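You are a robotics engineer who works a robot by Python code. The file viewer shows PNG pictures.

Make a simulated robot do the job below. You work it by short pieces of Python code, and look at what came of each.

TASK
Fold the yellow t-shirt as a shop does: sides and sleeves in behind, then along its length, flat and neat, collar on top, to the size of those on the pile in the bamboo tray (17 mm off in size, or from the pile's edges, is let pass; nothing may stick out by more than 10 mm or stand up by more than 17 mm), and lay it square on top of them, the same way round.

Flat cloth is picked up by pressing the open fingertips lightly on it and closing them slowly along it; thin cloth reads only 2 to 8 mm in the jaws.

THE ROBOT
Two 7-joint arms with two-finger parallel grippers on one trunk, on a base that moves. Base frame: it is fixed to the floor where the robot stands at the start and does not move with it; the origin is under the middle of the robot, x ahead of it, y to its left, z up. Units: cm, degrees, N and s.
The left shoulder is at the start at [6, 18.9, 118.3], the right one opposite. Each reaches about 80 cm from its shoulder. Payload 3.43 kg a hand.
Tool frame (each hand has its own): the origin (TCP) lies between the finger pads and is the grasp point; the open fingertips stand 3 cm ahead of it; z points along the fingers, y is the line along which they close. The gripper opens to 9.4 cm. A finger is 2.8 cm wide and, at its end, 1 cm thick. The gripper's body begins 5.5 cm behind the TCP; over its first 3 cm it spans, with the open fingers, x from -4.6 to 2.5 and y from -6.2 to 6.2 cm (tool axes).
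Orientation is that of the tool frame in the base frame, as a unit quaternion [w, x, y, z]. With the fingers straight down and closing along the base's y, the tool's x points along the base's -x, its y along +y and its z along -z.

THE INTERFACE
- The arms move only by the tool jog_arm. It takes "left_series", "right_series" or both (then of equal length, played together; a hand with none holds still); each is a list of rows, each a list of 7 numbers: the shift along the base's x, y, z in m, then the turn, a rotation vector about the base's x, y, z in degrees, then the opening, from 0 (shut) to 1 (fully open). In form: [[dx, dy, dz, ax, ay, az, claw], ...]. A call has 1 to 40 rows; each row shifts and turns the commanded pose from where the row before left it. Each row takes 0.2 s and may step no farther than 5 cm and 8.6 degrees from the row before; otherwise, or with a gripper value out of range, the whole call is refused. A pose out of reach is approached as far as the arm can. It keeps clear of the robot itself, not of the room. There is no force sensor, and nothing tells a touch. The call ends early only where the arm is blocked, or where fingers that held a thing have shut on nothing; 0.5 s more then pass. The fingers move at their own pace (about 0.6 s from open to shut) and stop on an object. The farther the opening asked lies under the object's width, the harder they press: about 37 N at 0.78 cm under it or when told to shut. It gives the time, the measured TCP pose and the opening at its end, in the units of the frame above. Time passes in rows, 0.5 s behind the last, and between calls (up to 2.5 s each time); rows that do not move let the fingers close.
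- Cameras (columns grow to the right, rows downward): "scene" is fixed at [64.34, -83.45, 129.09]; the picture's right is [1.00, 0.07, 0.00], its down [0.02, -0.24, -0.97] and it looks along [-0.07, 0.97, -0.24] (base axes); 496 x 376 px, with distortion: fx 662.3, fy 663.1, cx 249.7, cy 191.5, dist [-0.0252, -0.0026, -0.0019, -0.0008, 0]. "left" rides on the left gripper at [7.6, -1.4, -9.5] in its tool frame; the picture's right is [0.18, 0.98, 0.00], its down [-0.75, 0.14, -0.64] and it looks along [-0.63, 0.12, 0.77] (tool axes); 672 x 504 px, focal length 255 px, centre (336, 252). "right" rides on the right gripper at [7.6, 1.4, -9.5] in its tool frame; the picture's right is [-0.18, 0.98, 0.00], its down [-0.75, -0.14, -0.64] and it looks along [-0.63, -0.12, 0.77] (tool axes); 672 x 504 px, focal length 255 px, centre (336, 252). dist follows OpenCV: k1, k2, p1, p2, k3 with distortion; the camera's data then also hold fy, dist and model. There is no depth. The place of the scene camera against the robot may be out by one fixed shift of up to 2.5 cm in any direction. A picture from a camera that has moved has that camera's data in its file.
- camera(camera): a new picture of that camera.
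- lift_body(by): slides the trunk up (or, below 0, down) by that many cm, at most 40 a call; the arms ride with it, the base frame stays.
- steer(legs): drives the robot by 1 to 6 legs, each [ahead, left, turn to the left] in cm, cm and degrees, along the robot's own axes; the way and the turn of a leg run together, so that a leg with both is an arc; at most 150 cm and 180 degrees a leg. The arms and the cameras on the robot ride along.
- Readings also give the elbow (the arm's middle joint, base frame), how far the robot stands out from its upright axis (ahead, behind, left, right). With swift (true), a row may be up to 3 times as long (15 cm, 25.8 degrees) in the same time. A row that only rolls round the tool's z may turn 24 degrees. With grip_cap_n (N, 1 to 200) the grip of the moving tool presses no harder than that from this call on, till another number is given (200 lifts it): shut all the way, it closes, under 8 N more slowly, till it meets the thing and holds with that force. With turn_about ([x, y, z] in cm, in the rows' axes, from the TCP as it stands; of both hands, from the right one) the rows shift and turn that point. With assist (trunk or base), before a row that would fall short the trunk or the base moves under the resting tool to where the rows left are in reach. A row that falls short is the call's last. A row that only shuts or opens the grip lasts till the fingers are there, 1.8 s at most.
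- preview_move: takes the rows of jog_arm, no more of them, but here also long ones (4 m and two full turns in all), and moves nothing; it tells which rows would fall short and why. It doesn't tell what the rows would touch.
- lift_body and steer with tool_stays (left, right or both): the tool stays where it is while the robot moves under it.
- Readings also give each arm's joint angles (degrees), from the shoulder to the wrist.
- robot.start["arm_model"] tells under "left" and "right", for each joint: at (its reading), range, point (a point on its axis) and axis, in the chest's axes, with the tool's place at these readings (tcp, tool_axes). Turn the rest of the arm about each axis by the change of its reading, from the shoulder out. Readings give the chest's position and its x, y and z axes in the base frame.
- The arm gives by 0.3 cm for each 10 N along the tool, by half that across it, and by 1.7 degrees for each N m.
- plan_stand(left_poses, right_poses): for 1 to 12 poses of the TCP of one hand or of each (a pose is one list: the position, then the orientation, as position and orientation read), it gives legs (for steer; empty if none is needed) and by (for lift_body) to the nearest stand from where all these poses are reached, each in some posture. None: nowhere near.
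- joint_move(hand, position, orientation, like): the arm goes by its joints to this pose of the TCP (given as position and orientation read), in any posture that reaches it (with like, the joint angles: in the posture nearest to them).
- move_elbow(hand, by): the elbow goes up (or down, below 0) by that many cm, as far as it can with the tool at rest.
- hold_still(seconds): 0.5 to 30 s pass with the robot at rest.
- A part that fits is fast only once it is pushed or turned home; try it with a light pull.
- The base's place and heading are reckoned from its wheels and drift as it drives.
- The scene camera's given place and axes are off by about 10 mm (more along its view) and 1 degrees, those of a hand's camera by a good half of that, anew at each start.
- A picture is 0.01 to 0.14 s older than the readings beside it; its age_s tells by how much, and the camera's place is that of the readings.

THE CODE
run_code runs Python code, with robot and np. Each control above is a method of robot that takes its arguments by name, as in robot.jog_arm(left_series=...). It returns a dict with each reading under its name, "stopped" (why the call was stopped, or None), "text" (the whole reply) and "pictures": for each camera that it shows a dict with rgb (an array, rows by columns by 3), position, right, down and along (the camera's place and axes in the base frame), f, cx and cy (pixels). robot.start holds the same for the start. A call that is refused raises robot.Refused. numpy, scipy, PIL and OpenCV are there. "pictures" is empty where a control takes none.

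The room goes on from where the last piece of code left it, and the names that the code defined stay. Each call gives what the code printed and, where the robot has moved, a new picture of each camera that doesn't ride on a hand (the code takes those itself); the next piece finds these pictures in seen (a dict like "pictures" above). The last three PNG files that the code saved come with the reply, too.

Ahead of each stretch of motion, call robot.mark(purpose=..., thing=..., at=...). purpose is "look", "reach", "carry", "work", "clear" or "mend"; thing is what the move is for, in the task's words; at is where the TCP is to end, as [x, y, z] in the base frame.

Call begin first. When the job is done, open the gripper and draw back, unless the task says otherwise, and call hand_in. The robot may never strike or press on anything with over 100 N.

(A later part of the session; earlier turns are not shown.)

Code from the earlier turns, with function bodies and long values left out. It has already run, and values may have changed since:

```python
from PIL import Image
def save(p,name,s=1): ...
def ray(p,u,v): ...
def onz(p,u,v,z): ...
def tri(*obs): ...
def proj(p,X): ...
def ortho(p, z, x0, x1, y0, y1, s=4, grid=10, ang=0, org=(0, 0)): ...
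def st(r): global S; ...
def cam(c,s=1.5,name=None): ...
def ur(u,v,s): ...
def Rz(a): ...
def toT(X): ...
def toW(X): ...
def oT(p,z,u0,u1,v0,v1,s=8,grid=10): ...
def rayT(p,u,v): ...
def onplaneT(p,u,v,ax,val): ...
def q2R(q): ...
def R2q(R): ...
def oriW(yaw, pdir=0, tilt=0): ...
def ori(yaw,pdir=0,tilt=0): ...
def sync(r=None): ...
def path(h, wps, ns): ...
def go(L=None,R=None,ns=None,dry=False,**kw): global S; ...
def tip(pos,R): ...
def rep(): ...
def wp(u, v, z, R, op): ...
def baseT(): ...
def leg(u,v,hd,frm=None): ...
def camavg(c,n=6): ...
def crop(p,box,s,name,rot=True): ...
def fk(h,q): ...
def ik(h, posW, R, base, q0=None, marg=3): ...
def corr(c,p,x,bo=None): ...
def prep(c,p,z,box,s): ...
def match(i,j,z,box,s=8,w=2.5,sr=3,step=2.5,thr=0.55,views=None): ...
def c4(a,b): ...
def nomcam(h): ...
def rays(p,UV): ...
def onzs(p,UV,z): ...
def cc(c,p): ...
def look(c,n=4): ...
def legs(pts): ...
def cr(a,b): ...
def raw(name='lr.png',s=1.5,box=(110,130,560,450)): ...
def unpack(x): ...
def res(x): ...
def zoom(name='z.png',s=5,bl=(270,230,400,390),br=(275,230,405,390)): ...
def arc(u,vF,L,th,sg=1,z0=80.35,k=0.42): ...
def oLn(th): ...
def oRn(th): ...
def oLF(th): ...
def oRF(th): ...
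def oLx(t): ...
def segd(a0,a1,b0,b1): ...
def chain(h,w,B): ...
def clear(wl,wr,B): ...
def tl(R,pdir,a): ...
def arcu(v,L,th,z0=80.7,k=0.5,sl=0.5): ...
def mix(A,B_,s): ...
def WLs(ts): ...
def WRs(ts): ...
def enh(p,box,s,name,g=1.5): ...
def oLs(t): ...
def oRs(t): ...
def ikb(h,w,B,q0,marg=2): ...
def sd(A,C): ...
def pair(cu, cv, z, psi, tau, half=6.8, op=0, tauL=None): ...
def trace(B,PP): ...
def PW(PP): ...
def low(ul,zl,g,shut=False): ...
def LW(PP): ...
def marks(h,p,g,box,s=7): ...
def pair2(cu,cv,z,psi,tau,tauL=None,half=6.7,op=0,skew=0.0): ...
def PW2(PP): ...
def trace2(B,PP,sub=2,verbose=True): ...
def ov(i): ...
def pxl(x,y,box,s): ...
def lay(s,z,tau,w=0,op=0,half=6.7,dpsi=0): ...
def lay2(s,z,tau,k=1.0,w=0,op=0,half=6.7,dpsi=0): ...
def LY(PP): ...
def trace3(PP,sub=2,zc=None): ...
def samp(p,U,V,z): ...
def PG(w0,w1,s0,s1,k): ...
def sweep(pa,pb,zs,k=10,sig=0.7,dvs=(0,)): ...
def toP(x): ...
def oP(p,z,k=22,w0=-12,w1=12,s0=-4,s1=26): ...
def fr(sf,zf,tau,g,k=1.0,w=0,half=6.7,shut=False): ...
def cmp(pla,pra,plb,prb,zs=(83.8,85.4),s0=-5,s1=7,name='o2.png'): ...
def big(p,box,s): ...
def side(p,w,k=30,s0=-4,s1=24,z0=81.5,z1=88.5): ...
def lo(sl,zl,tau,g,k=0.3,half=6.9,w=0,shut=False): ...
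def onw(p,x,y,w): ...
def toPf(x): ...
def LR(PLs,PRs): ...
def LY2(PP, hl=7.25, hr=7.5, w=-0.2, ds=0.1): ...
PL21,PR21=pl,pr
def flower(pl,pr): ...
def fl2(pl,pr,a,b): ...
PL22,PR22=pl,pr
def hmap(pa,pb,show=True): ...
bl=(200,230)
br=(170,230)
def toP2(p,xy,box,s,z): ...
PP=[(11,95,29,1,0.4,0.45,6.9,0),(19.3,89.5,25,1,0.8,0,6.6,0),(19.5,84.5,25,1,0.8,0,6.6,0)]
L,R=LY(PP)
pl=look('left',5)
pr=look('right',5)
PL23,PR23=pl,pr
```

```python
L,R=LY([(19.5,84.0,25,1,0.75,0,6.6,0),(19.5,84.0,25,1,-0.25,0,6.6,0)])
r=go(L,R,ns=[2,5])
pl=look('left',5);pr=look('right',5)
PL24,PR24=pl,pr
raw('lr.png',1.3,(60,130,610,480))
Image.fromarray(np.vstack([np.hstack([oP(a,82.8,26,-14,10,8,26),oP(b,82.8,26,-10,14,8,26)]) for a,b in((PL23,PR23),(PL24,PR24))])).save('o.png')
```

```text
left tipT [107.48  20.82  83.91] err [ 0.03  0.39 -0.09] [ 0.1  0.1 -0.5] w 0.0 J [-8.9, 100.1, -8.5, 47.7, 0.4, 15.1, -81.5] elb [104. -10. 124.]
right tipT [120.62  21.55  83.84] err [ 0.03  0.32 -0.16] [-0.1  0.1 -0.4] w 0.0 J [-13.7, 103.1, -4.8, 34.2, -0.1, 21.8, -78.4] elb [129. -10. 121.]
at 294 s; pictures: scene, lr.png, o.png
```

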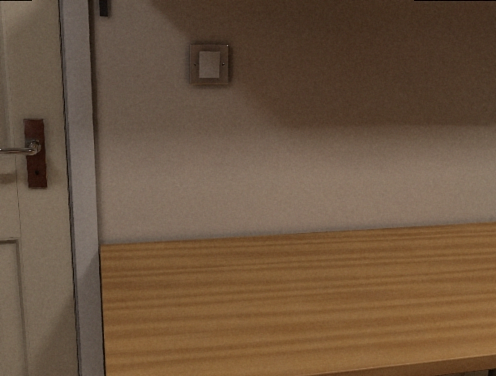

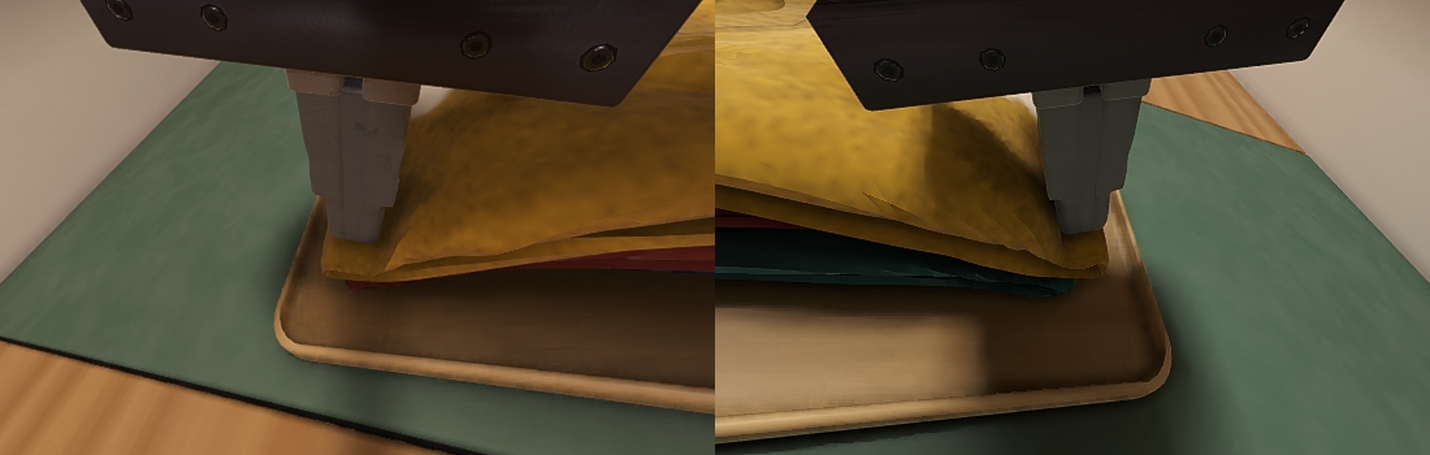

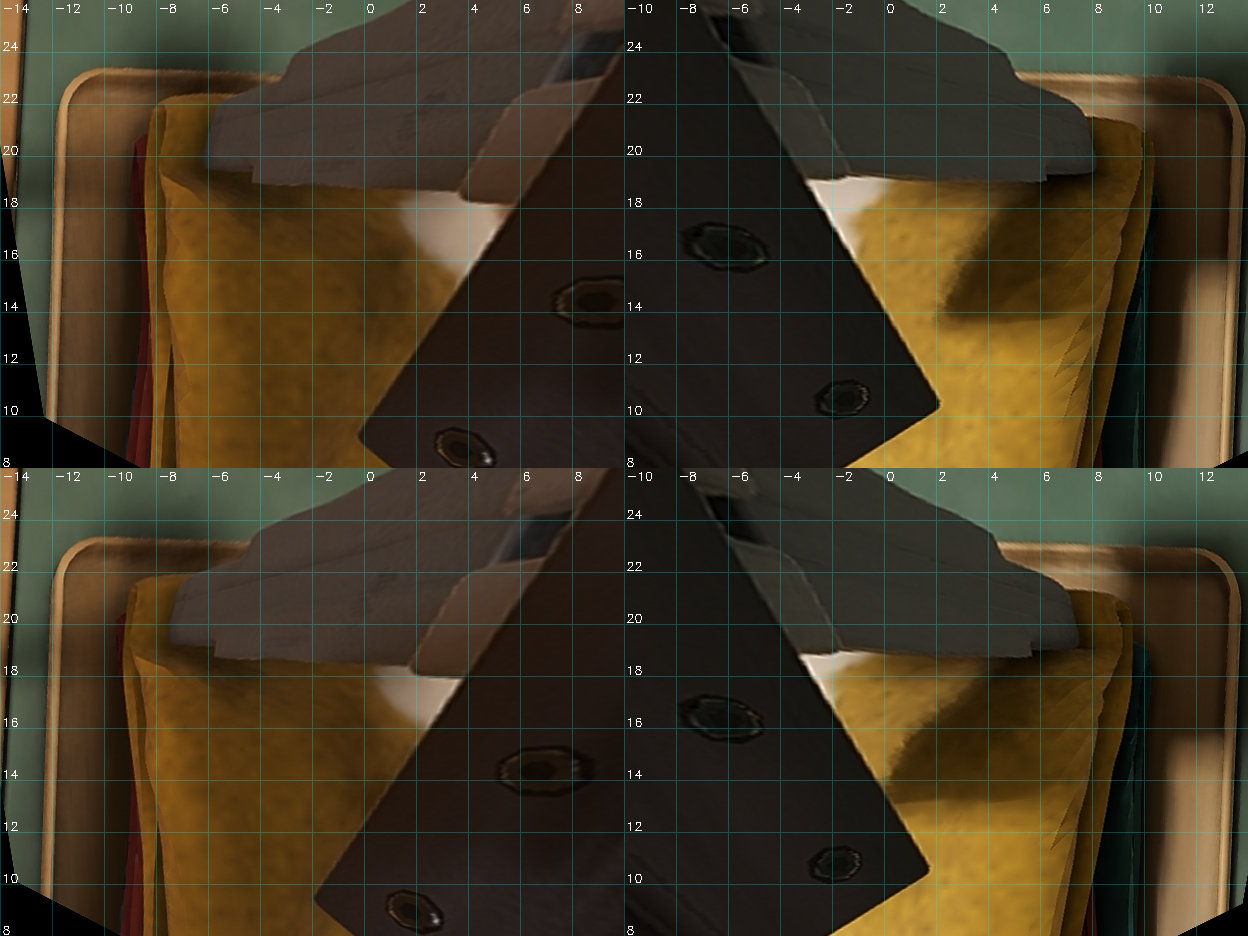

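```python
robot.mark(purpose='clear',thing='folded yellow t-shirt',at=[float(x) for x in lay2(0.5,101,33,1)[0][0]])
L,R=LY([(19.4,89.5,25,1,-0.25,0,6.6,0),(11,96.5,29,1,-0.2,0.6,6.9,0),(0.5,101,33,1,-0.2,1,7.3,0)])
r=go(L,R,ns=[6,5,6])
pl=look('left',6);pr=look('right',6)
PL25,PR25=pl,pr
Image.fromarray(np.hstack([oP(pl,84.5,26),oP(pr,84.5,26)])).save('o.png')
crop(pl,(200,230,510,460),4.2,'l.png');crop(pr,(170,230,480,460),4.2,'r.png')
Z2,Q2=hmap(pl,pr)
```

```text
left tipT [107.99   1.77 100.81] err [ 0.05  0.37 -0.18] [-0.3  0.4 -0.5] w 9.41 J [-12.8, -4.8, 93.3, 64.0, 1.2, -6.1, -79.9] elb [103. -26. 143.]
right tipT [122.51   2.52 100.86] err [ 0.03  0.22 -0.13] [-0.2 -0.  -0.2] w 9.41 J [-17.8, 50.4, 1.3, 125.8, -0.5, -31.5, -75.8] elb [129. -14. 147.]
       -8    -7    -6    -4    -2     0     2     4     6     7     8     9
 22  88.6  84.7  84.8  85.0  85.0  84.9  84.8  84.4  84.3  84.3  84.3  84.4
 21  89.2  85.2  85.4  85.7  85.8  85.6  85.6  85.3  85.2  85.1  85.2  84.8
 20  89.4  89.4  85.4  86.6  86.7  86.7  86.4  86.2  85.9  85.8  85.5    . 
 19    .     .   85.4  87.4  85.9  87.5  87.3  87.0  86.9  86.6    .     . 
 18    .     .     .     .   88.4  88.3  88.0  86.3  87.5  86.0    .     . 
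 16    .   86.3  86.4  86.4  86.4  86.0  85.9  86.3  86.2  86.2    .     . 
 14    .     .   86.8  86.8  86.6  86.7  86.4  86.6  86.5  86.5  86.5  85.5
 12    .   86.7  86.7  86.6  86.7  88.2  86.9  86.7  86.5  86.5    .   85.6
 10    .   86.4  86.2    .   86.4  86.6  86.6  86.6  86.5  86.5    .   85.7
  8    .   86.3  85.5    .   85.5  85.8  85.7  86.3  86.5    .     .   85.7
  6  86.4  86.4  85.3  85.4  84.4  84.5    .   85.6  85.9    .     .   85.6
  4    .     .   84.9  84.8  84.3  84.5  84.7  85.3  85.2    .   85.6  85.6
  2  84.9  84.6  87.5    .   84.4  84.4    .     .     .   85.5  85.1  87.7
at 298 s; pictures: scene, o.png, l.png, r.png
```

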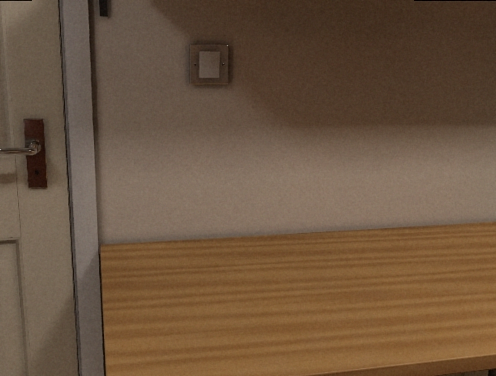

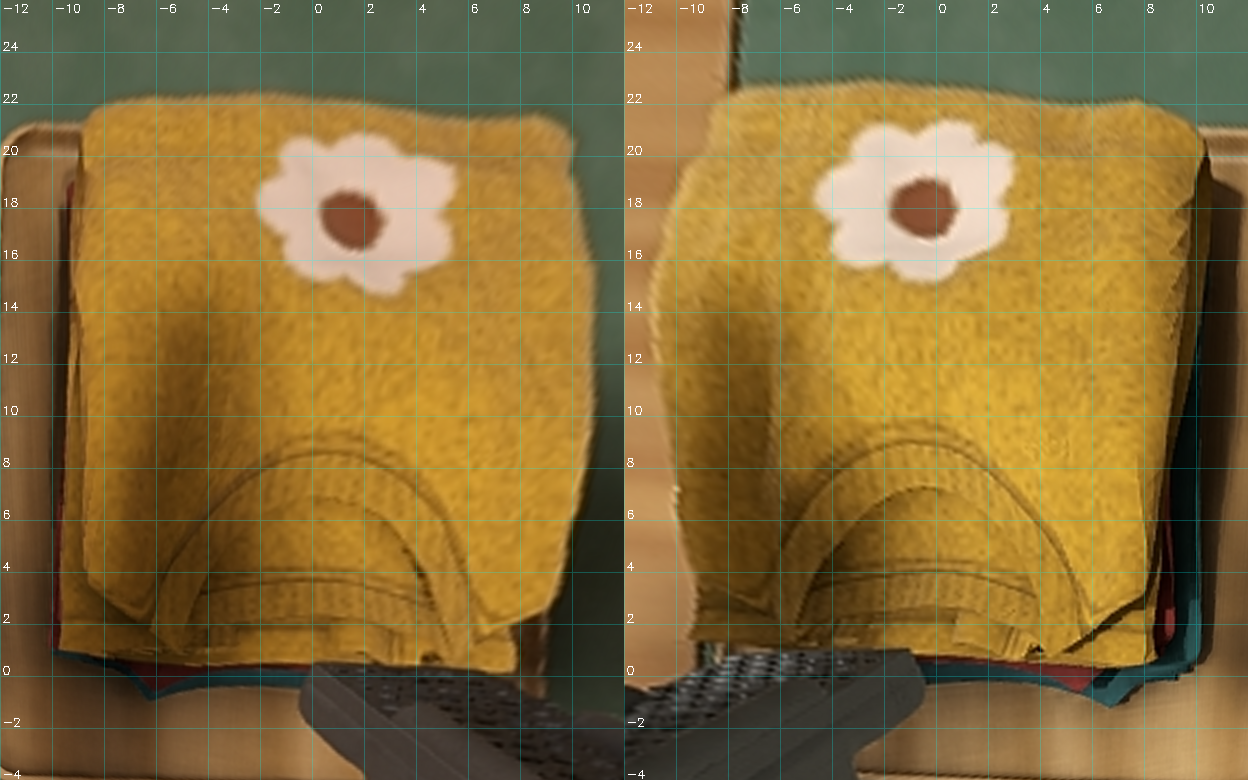

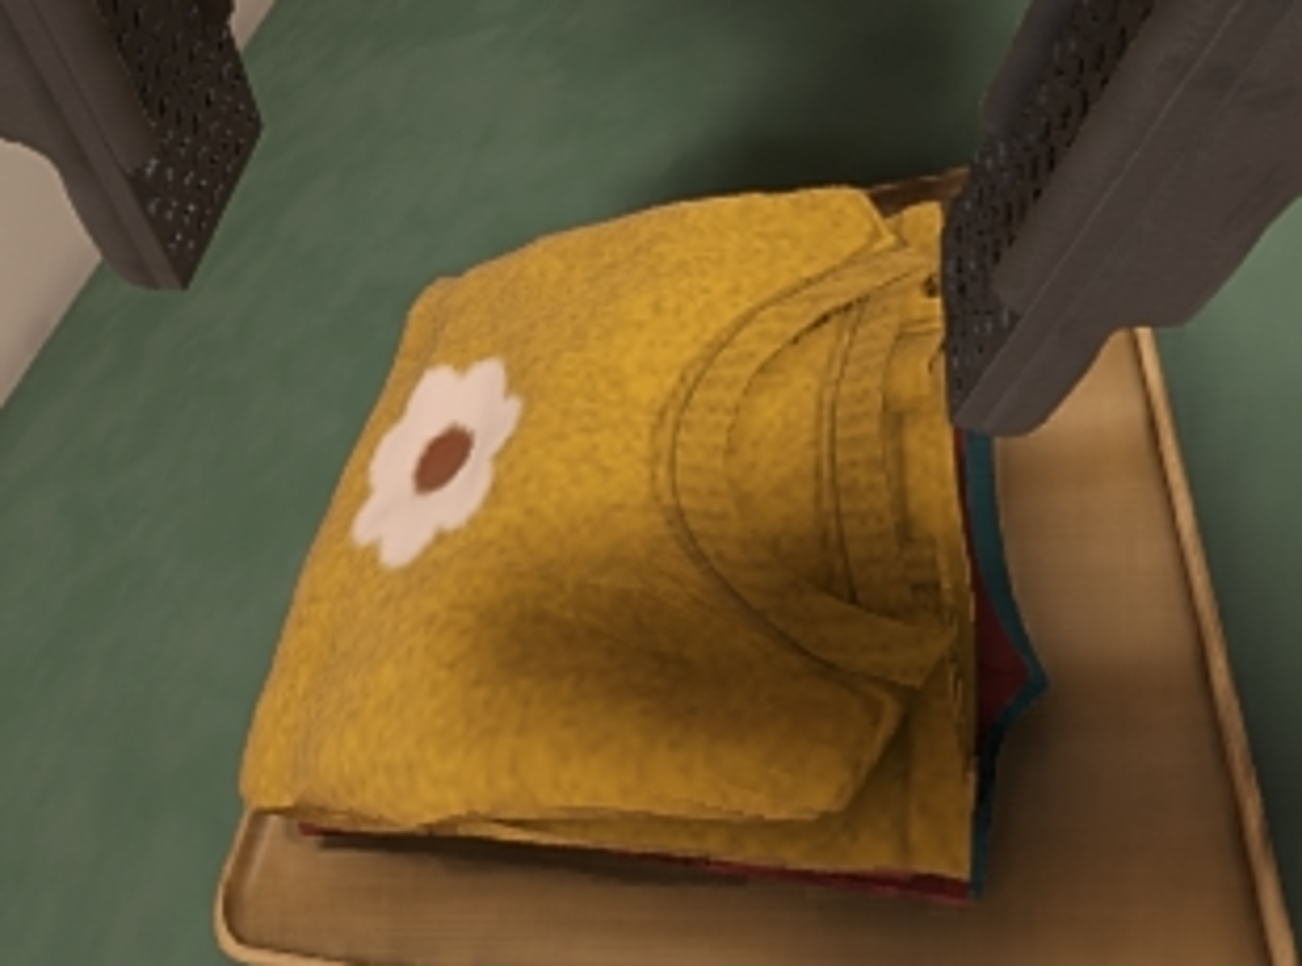

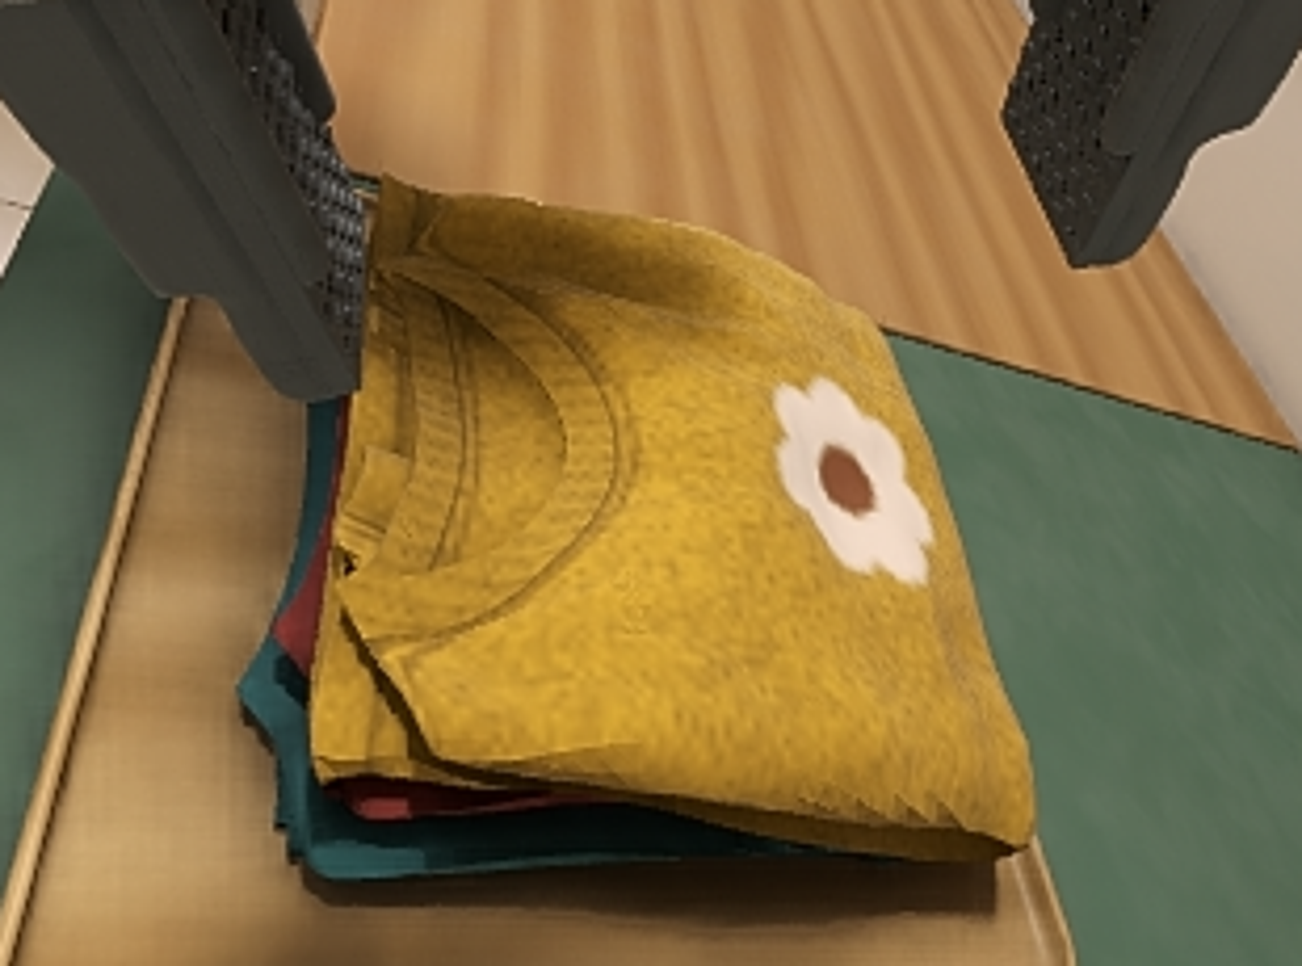

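```python
PP=[(11,95,29,1,0.2,0.45,6.9,0),(19.0,88.5,25,1,0.4,0,6.5,0),(19.2,84.2,25,1,0.4,0,6.5,0),(19.2,84.1,25,1,-0.8,0,6.5,0),(18.4,84.75,24,1,-0.7,0,6.5,0),(15.5,84.75,20,1,-0.4,0,6.5,0)]
trace3([(0.5,101,33,1,-0.2,1,7.3,0)]+PP,1)
robot.mark(purpose='work',thing='top of the yellow t-shirt, to smooth it flat',at=[float(x) for x in lay2(3.5,84.5,12,1)[0][0]])
L,R=LY(PP)
r=go(L,R,ns=[6,6,6,5,3,6])
pl=look('left',5);pr=look('right',5)
PL26,PR26=pl,pr
raw('lr.png',1.05,(0,130,672,480))
Image.fromarray(np.hstack([oP(pl,83.5,26,-14,10,-2,26),oP(pr,83.5,26,-10,14,-2,26)])).save('o.png')
print(toP(pl['position']),toP(pr['position']))
```

```text
[0.5, 101.0, 33.0, 1.0, -0.2, 1.0, 7.3, 0.0] 0.0 0.0 [-13, -5, 93, 65, -1, -7, -77] [-18, 50, 2, 126, 0, -32, -76] [8.0, 9.0]
[11.0, 95.0, 29.0, 1.0, 0.2, 0.4, 6.9, 0.0] 0.0 0.0 [-11, 35, 70, 40, 1, 5, -81] [-15, 69, -6, 97, 0, -10, -78] [6.0, 7.0]
[19.0, 88.5, 25.0, 1.0, 0.4, 0.0, 6.5, 0.0] 0.0 0.0 [-10, 75, 36, 22, 0, 22, -80] [-13, 94, -12, 58, 0, 15, -79] [5.0, 5.0]
[19.2, 84.2, 25.0, 1.0, 0.4, 0.0, 6.5, 0.0] 0.0 0.0 [-10, 89, 25, 17, 0, 23, -80] [-13, 104, -13, 45, 0, 19, -79] [5.0, 5.0]
[19.2, 84.1, 25.0, 1.0, -0.8, 0.0, 6.5, 0.0] 0.0 0.0 [-9, 88, 26, 18, 0, 23, -81] [-14, 106, -14, 43, 0, 20, -78] [4.0, 6.0]
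[18.4, 84.8, 24.0, 1.0, -0.7, 0.0, 6.5, 0.0] 0.0 0.0 [-9, 84, 30, 20, 0, 22, -81] [-14, 102, -13, 49, 0, 18, -78] [4.0, 5.0]
[15.5, 84.8, 20.0, 1.0, -0.4, 0.0, 6.5, 0.0] 0.0 0.0 [-10, 77, 36, 24, 0, 22, -80] [-15, 96, -11, 58, 0, 17, -77] [4.0, 5.0]
left tipT [107.72  16.8   84.64] err [ 0.08  0.4  -0.11] [-0.1  0.2 -0.7] w 0.0 J [-9.7, 93.2, -9.0, 62.7, -0.2, 12.7, -80.0] elb [104.  -9. 128.]
right tipT [120.6   17.5   84.59] err [ 0.02  0.27 -0.16] [ 0.1 -0.  -0.2] w 0.0 J [-14.8, 96.0, -9.7, 56.7, -0.5, 16.3, -76.9] elb [129.  -9. 126.]
[-14.69  10.82  95.08] [14.82  9.88 95.43]
at 306 s; pictures: scene, lr.png, o.png
```

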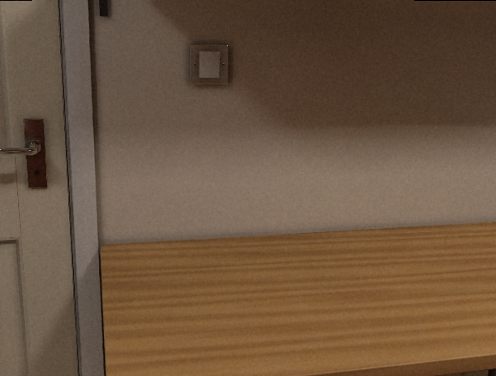

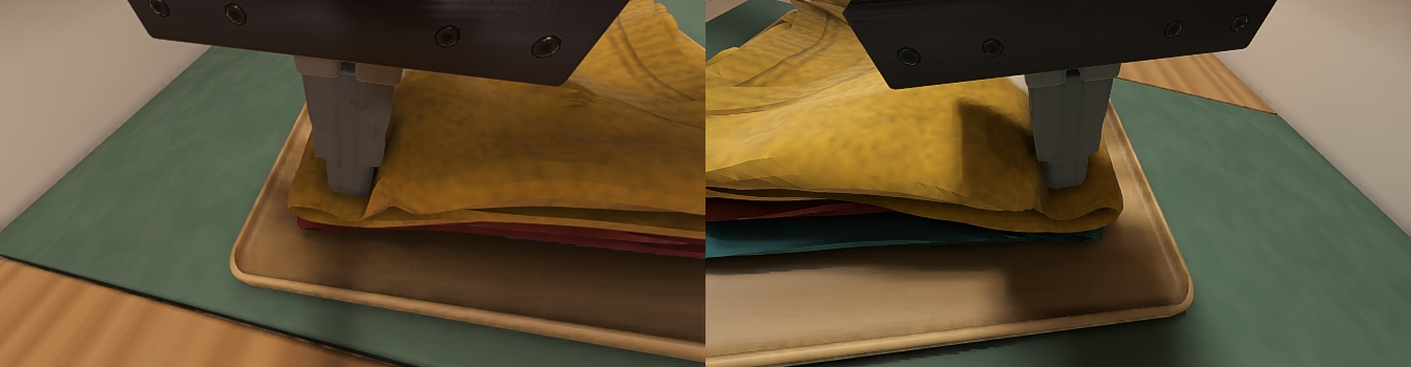

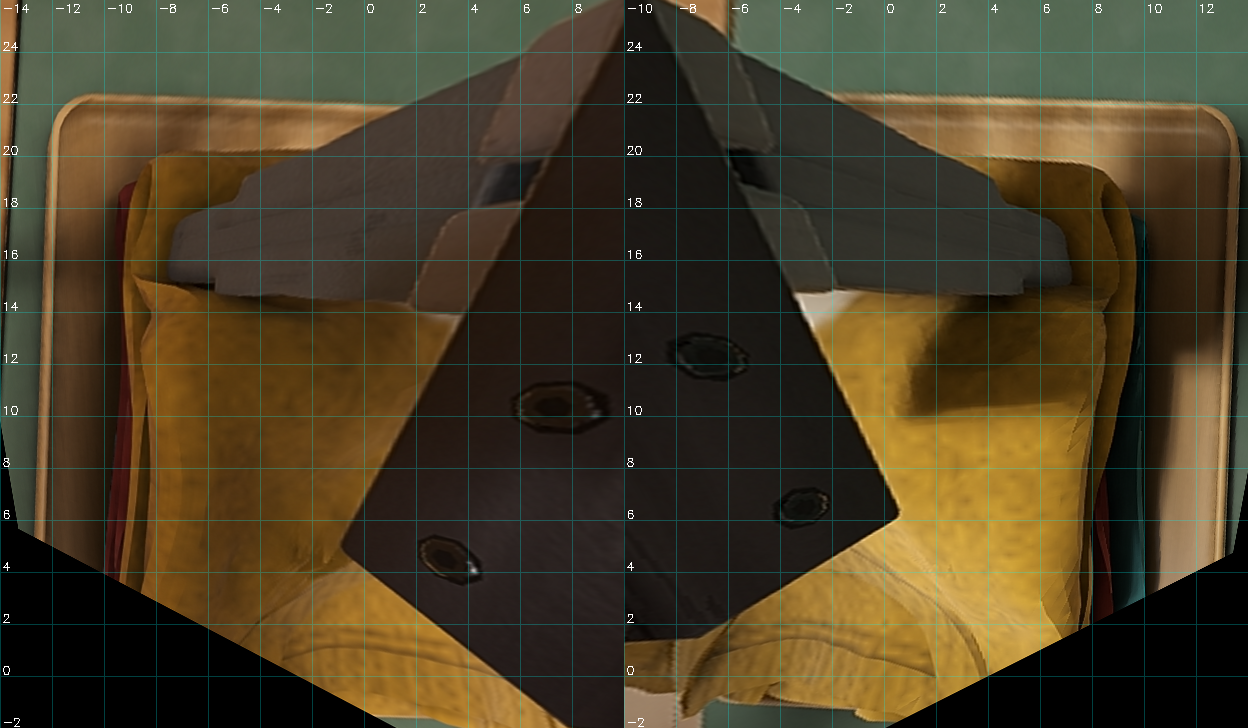

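```python
Image.fromarray(np.vstack([np.hstack([oP(a,84.3,26,-12,12,-5,6),oP(b,84.3,26,-12,12,-5,6)]) for a,b in((PL25,PR25),(PL24,PR24),(PL26,PR26))])).save('o.png')
Image.fromarray(np.vstack([side(p,-9.0,40,0,26,80,88) for p in(PL24,PL26)]+[side(p,9.5,40,0,26,80,88) for p in(PR24,PR26)])).save('sl.png')
Image.fromarray(np.hstack([big(PL26,(0,60,672,440),1.05),big(PR26,(0,60,672,440),1.05)])).save('z.png')
```

```text
at 306 s; pictures: o.png, sl.png, z.png
```

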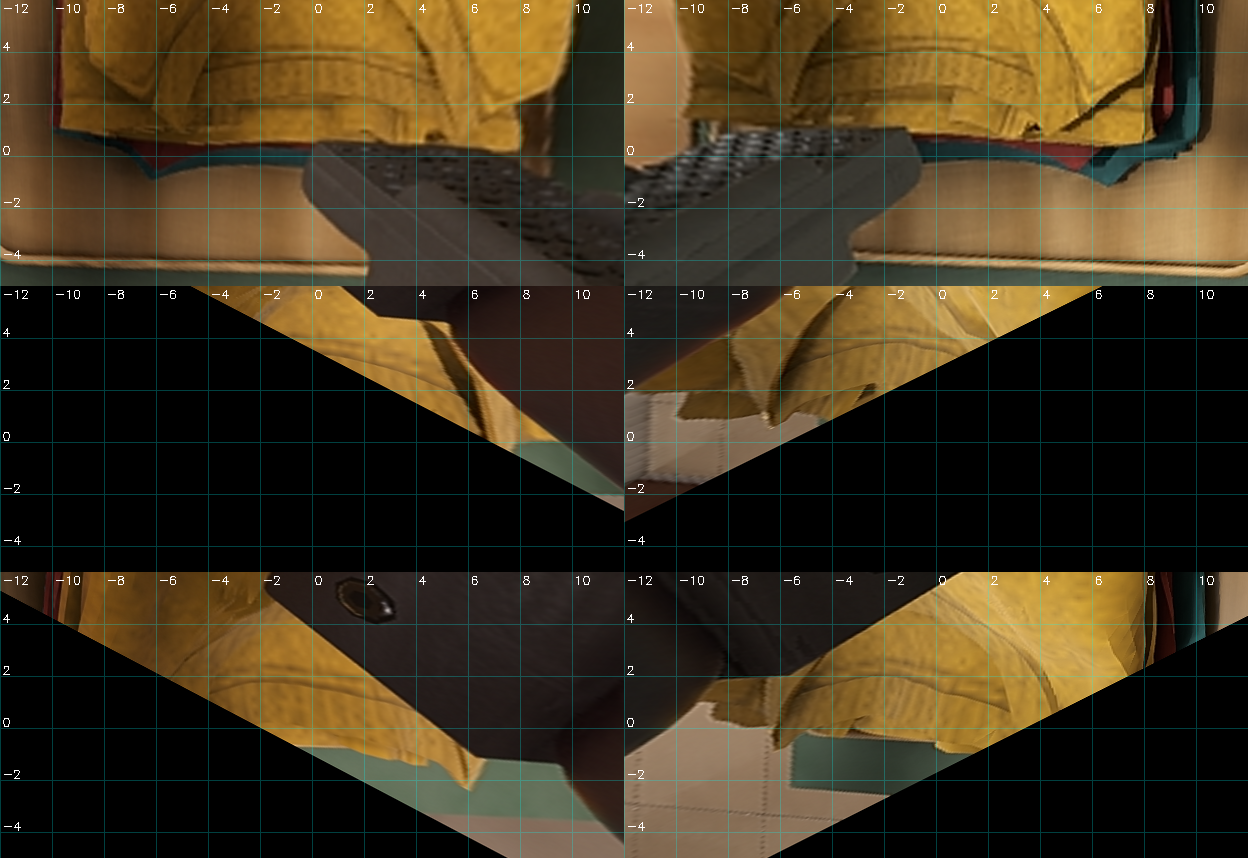

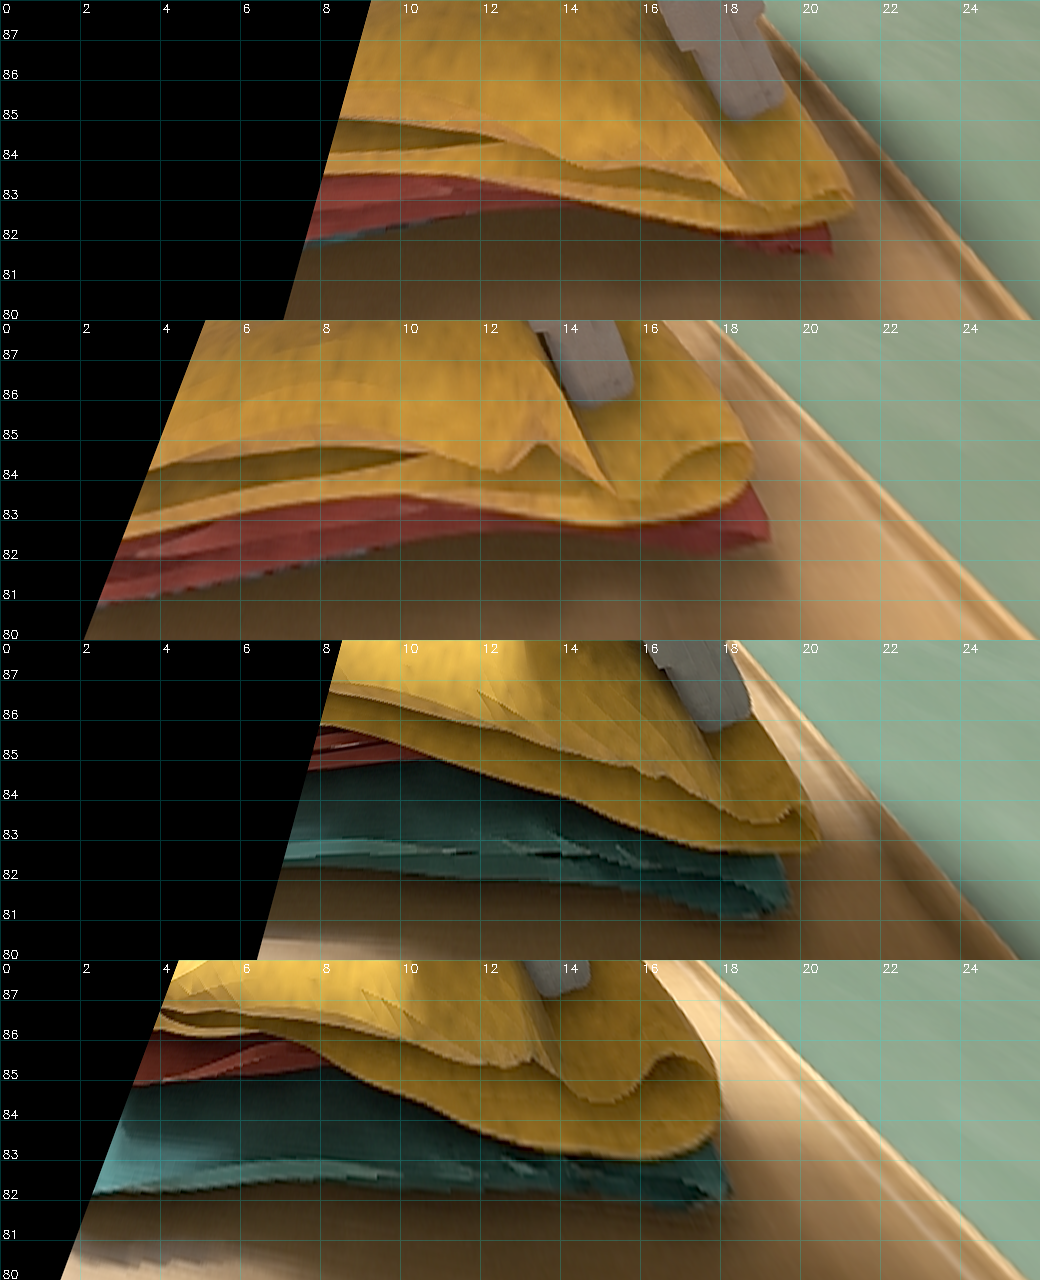

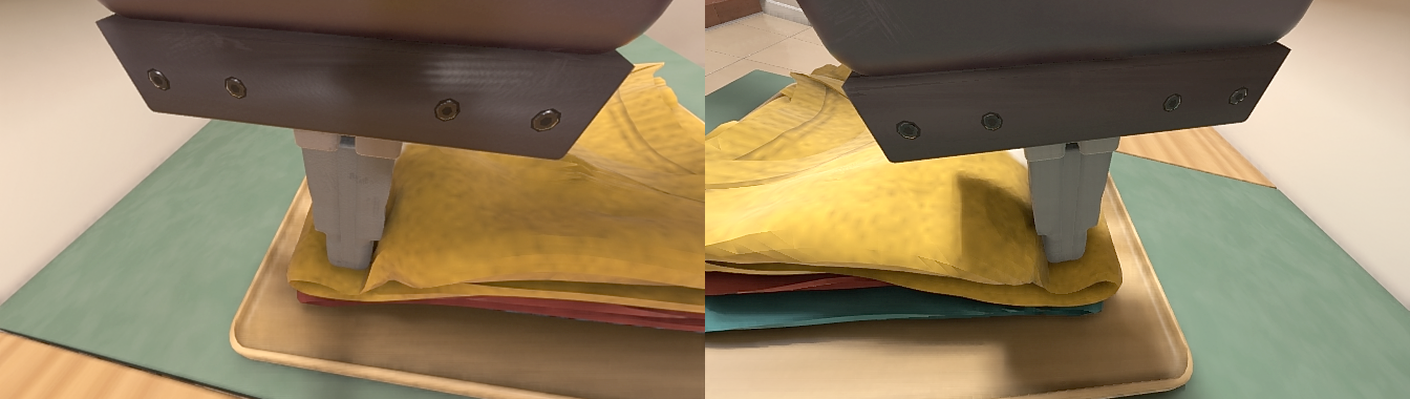

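```python
robot.mark(purpose='mend',thing='pile of t-shirts, back to its place in the tray',at=[float(x) for x in lay2(17.2,83.6,20,1)[0][0]])
L,R=LY([(15.5,83.6,20,1,-0.4,0,6.5,0),(17.2,83.6,20,1,-0.35,0,6.5,0)])
r=go(L,R,ns=[4,6])
pl=look('left',5);pr=look('right',5)
PL27,PR27=pl,pr
Image.fromarray(np.vstack([np.hstack([oP(a,84.3,26,-12,12,-5,6),oP(b,84.3,26,-12,12,-5,6)]) for a,b in((PL26,PR26),(PL27,PR27))])).save('o.png')
Image.fromarray(np.vstack([side(p,-9.0,40,0,26,80,88) for p in(PL26,PL27)]+[side(p,9.5,40,0,26,80,88) for p in(PR26,PR27)])).save('sl.png')
print(toP(pl['position']),toP(pr['position']))
```

```text
left tipT [107.64  18.51  83.53] err [ 0.05  0.41 -0.06] [-0.2  0.1 -0.7] w 0.0 J [-9.3, 100.1, -11.1, 51.5, 0.4, 19.2, -80.9] elb [104. -10. 124.]
right tipT [120.58  19.08  83.48] err [ 0.08  0.18 -0.11] [-0.3 -0.  -0.5] w 0.0 J [-14.4, 104.3, -12.3, 43.1, -0.2, 24.5, -77.2] elb [129. -10. 122.]
[-14.66  12.48  94.01] [14.81 11.46 94.37]
at 309 s; pictures: scene, o.png, sl.png
```

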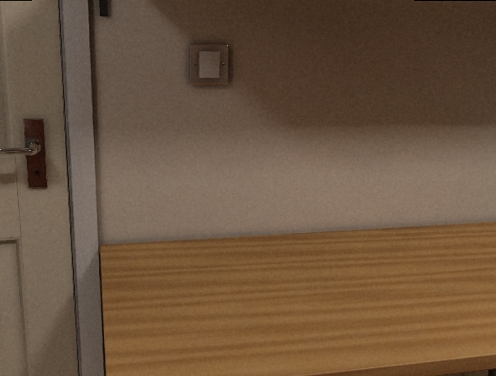

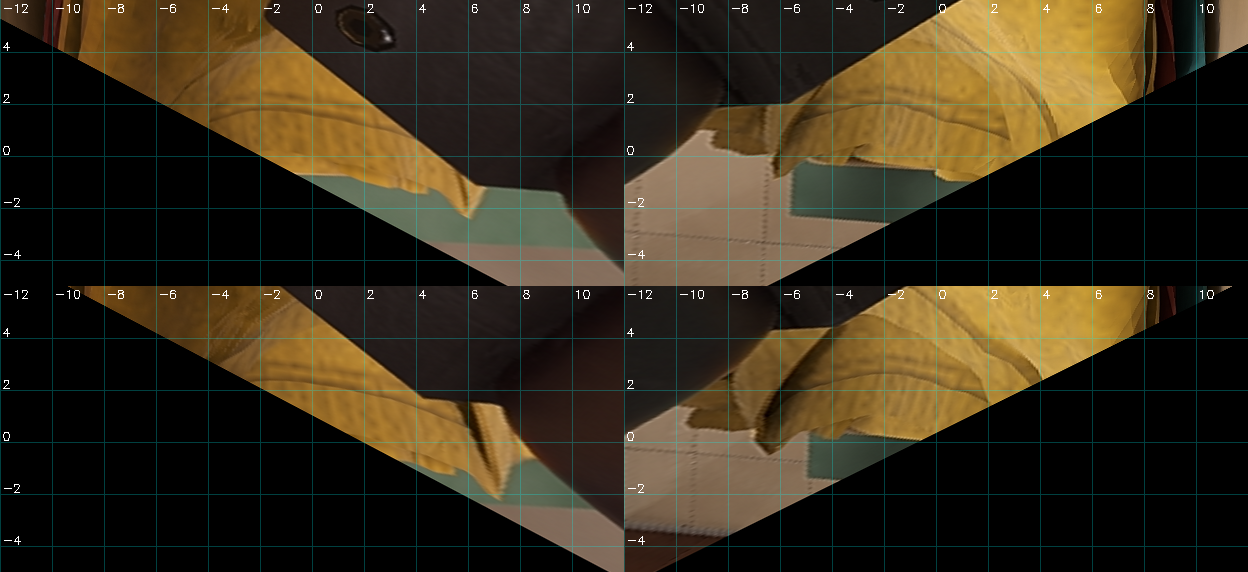

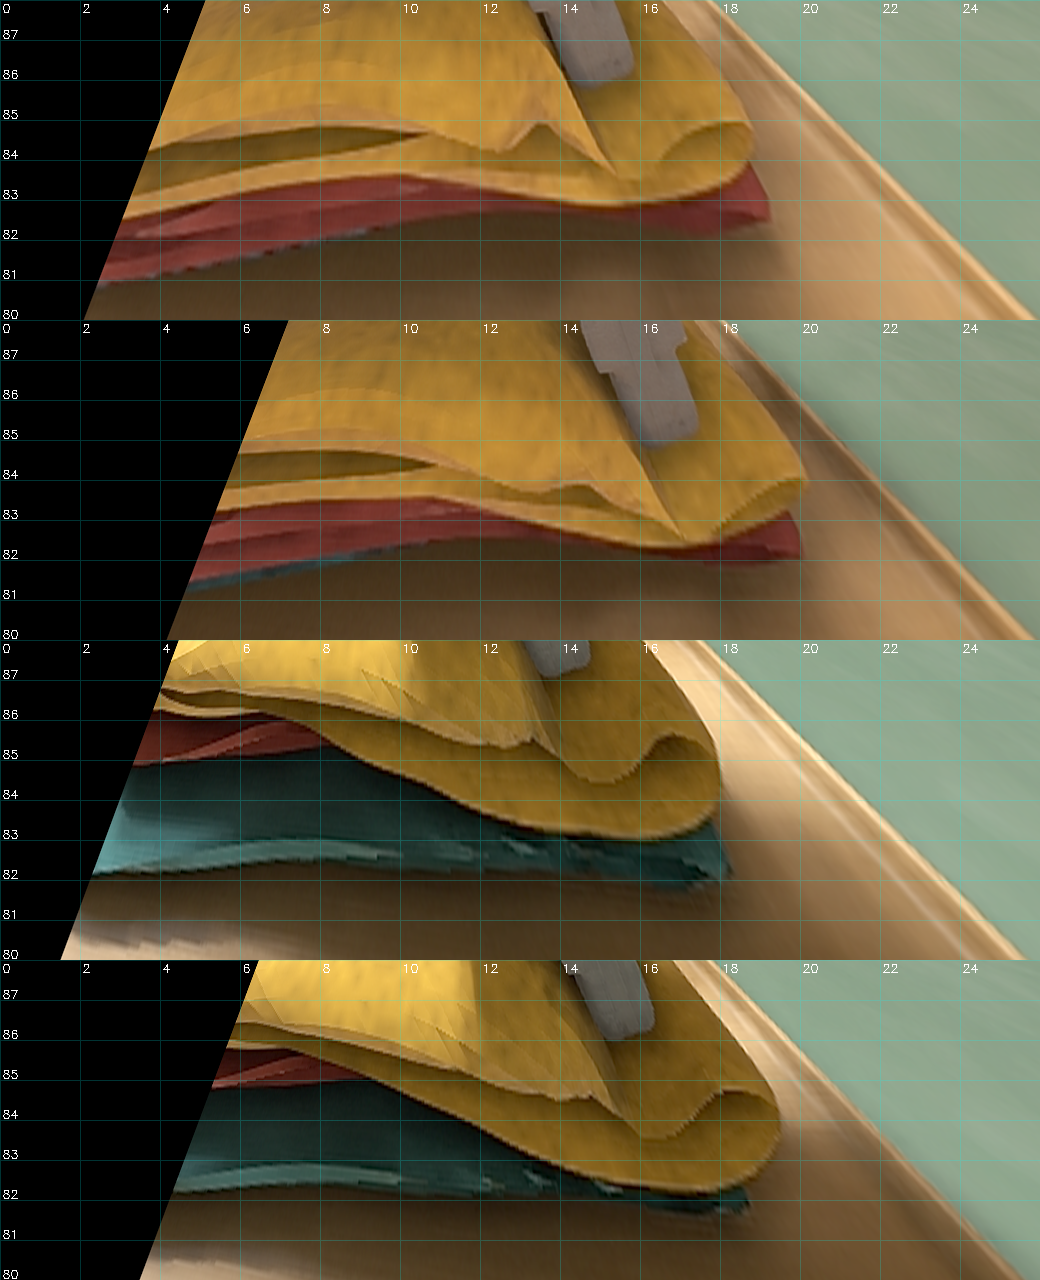

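```python
L,R=LY([(18.5,83.6,21,1,-0.35,0,6.5,0)])
r=go(L,R,ns=[5])
pl=look('left',4);pr=look('right',4)
PL28,PR28=pl,pr
Image.fromarray(np.vstack([side(p,-9.0,40,0,26,80,88) for p in(PL24,PL28)]+[side(p,9.5,40,0,26,80,88) for p in(PR24,PR28)])).save('sl.png')
robot.mark(purpose='clear',thing='folded yellow t-shirt',at=[float(x) for x in lay2(0.5,101,33,1)[0][0]])
L,R=LY([(18.4,89.0,22,1,-0.35,0,6.5,0),(10.5,96.5,27,1,-0.2,0.6,6.9,0),(0.5,101,33,1,-0.2,1,7.3,0)])
r=go(L,R,ns=[6,5,6])
pl=look('left',6);pr=look('right',6)
PL29,PR29=pl,pr
Image.fromarray(np.hstack([oP(pl,84.5,26),oP(pr,84.5,26)])).save('o.png')
Image.fromarray(np.hstack([big(pl,(220,240,510,460),2.4),big(pr,(170,240,460,460),2.4)])).save('z.png')
Z3,Q3=hmap(pl,pr)
```

```text
left tipT [107.61  19.8   83.52] err [ 0.08  0.41 -0.07] [-0.3 -0.4 -0.7] w 0.0 J [-9.0, 103.8, -12.4, 44.8, 1.2, 22.9, -81.8] elb [104. -10. 123.]
right tipT [120.54  20.49  83.54] err [ 0.07  0.29 -0.05] [-0.3 -0.3 -0.6] w 0.0 J [-14.1, 110.7, -14.1, 31.3, -0.4, 30.9, -77.5] elb [129. -10. 120.]
left tipT [108.01   1.69 100.97] err [ 0.09  0.3  -0.02] [-0.2 -0.  -0.2] w 9.41 J [-12.7, 53.8, -5.7, 132.7, 0.0, -34.6, -78.3] elb [105. -14. 148.]
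right tipT [122.6    2.56 100.9 ] err [ 0.1   0.28 -0.09] [-0.3 -0.  -0.6] w 9.41 J [-17.8, -3.9, 96.4, 56.7, -1.1, -3.3, -74.7] elb [133. -26. 142.]
       -8    -7    -6    -4    -2     0     2     4     6     7     8     9
 22  88.8  84.1  84.2  84.5  84.5  84.4  84.1  84.0  83.7  83.7  83.7  83.5
 21  89.3  84.9  85.1  85.3  85.3  85.3  85.1  84.8  84.6  84.5  84.5  84.0
 20    .   85.0  85.9  86.2  86.2  86.0  86.0  85.6  85.5  85.3  85.0    . 
 19    .   85.0  85.0  86.8  87.1  85.5  86.8  86.5  86.3  86.0  85.9  84.7
 18    .   84.9  85.3  87.5  87.9  87.8  85.5  87.3  86.9  84.8    .   84.8
 16    .     .     .   86.0  89.4  89.4  89.4  86.0  85.8  89.3  88.8    . 
 14    .     .     .   86.6  86.5  86.7  86.6  86.1  86.1  86.3  86.5  85.5
 12  86.6  86.7  86.7  86.7  86.7  86.7  86.8  86.6  86.2  86.2    .   85.5
 10  86.6  86.6  86.3  86.4  86.5  86.6  86.6  86.6  86.3  86.3    .   88.5
  8    .   86.2  86.1  86.4  86.2  85.9  86.1  86.4  86.5  86.5    .   85.7
  6  86.2  85.6  85.5  83.1  84.7  85.6  86.2  85.9  86.3    .     .   85.7
  4    .     .   85.0  86.5  84.4  84.5  85.5  85.6    .     .   85.7  85.7
  2  84.5  84.6  84.6  84.8    .   84.8    .   85.7  85.4  85.5  85.6    .
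at 316 s; pictures: scene, sl.png, o.png, z.png
```

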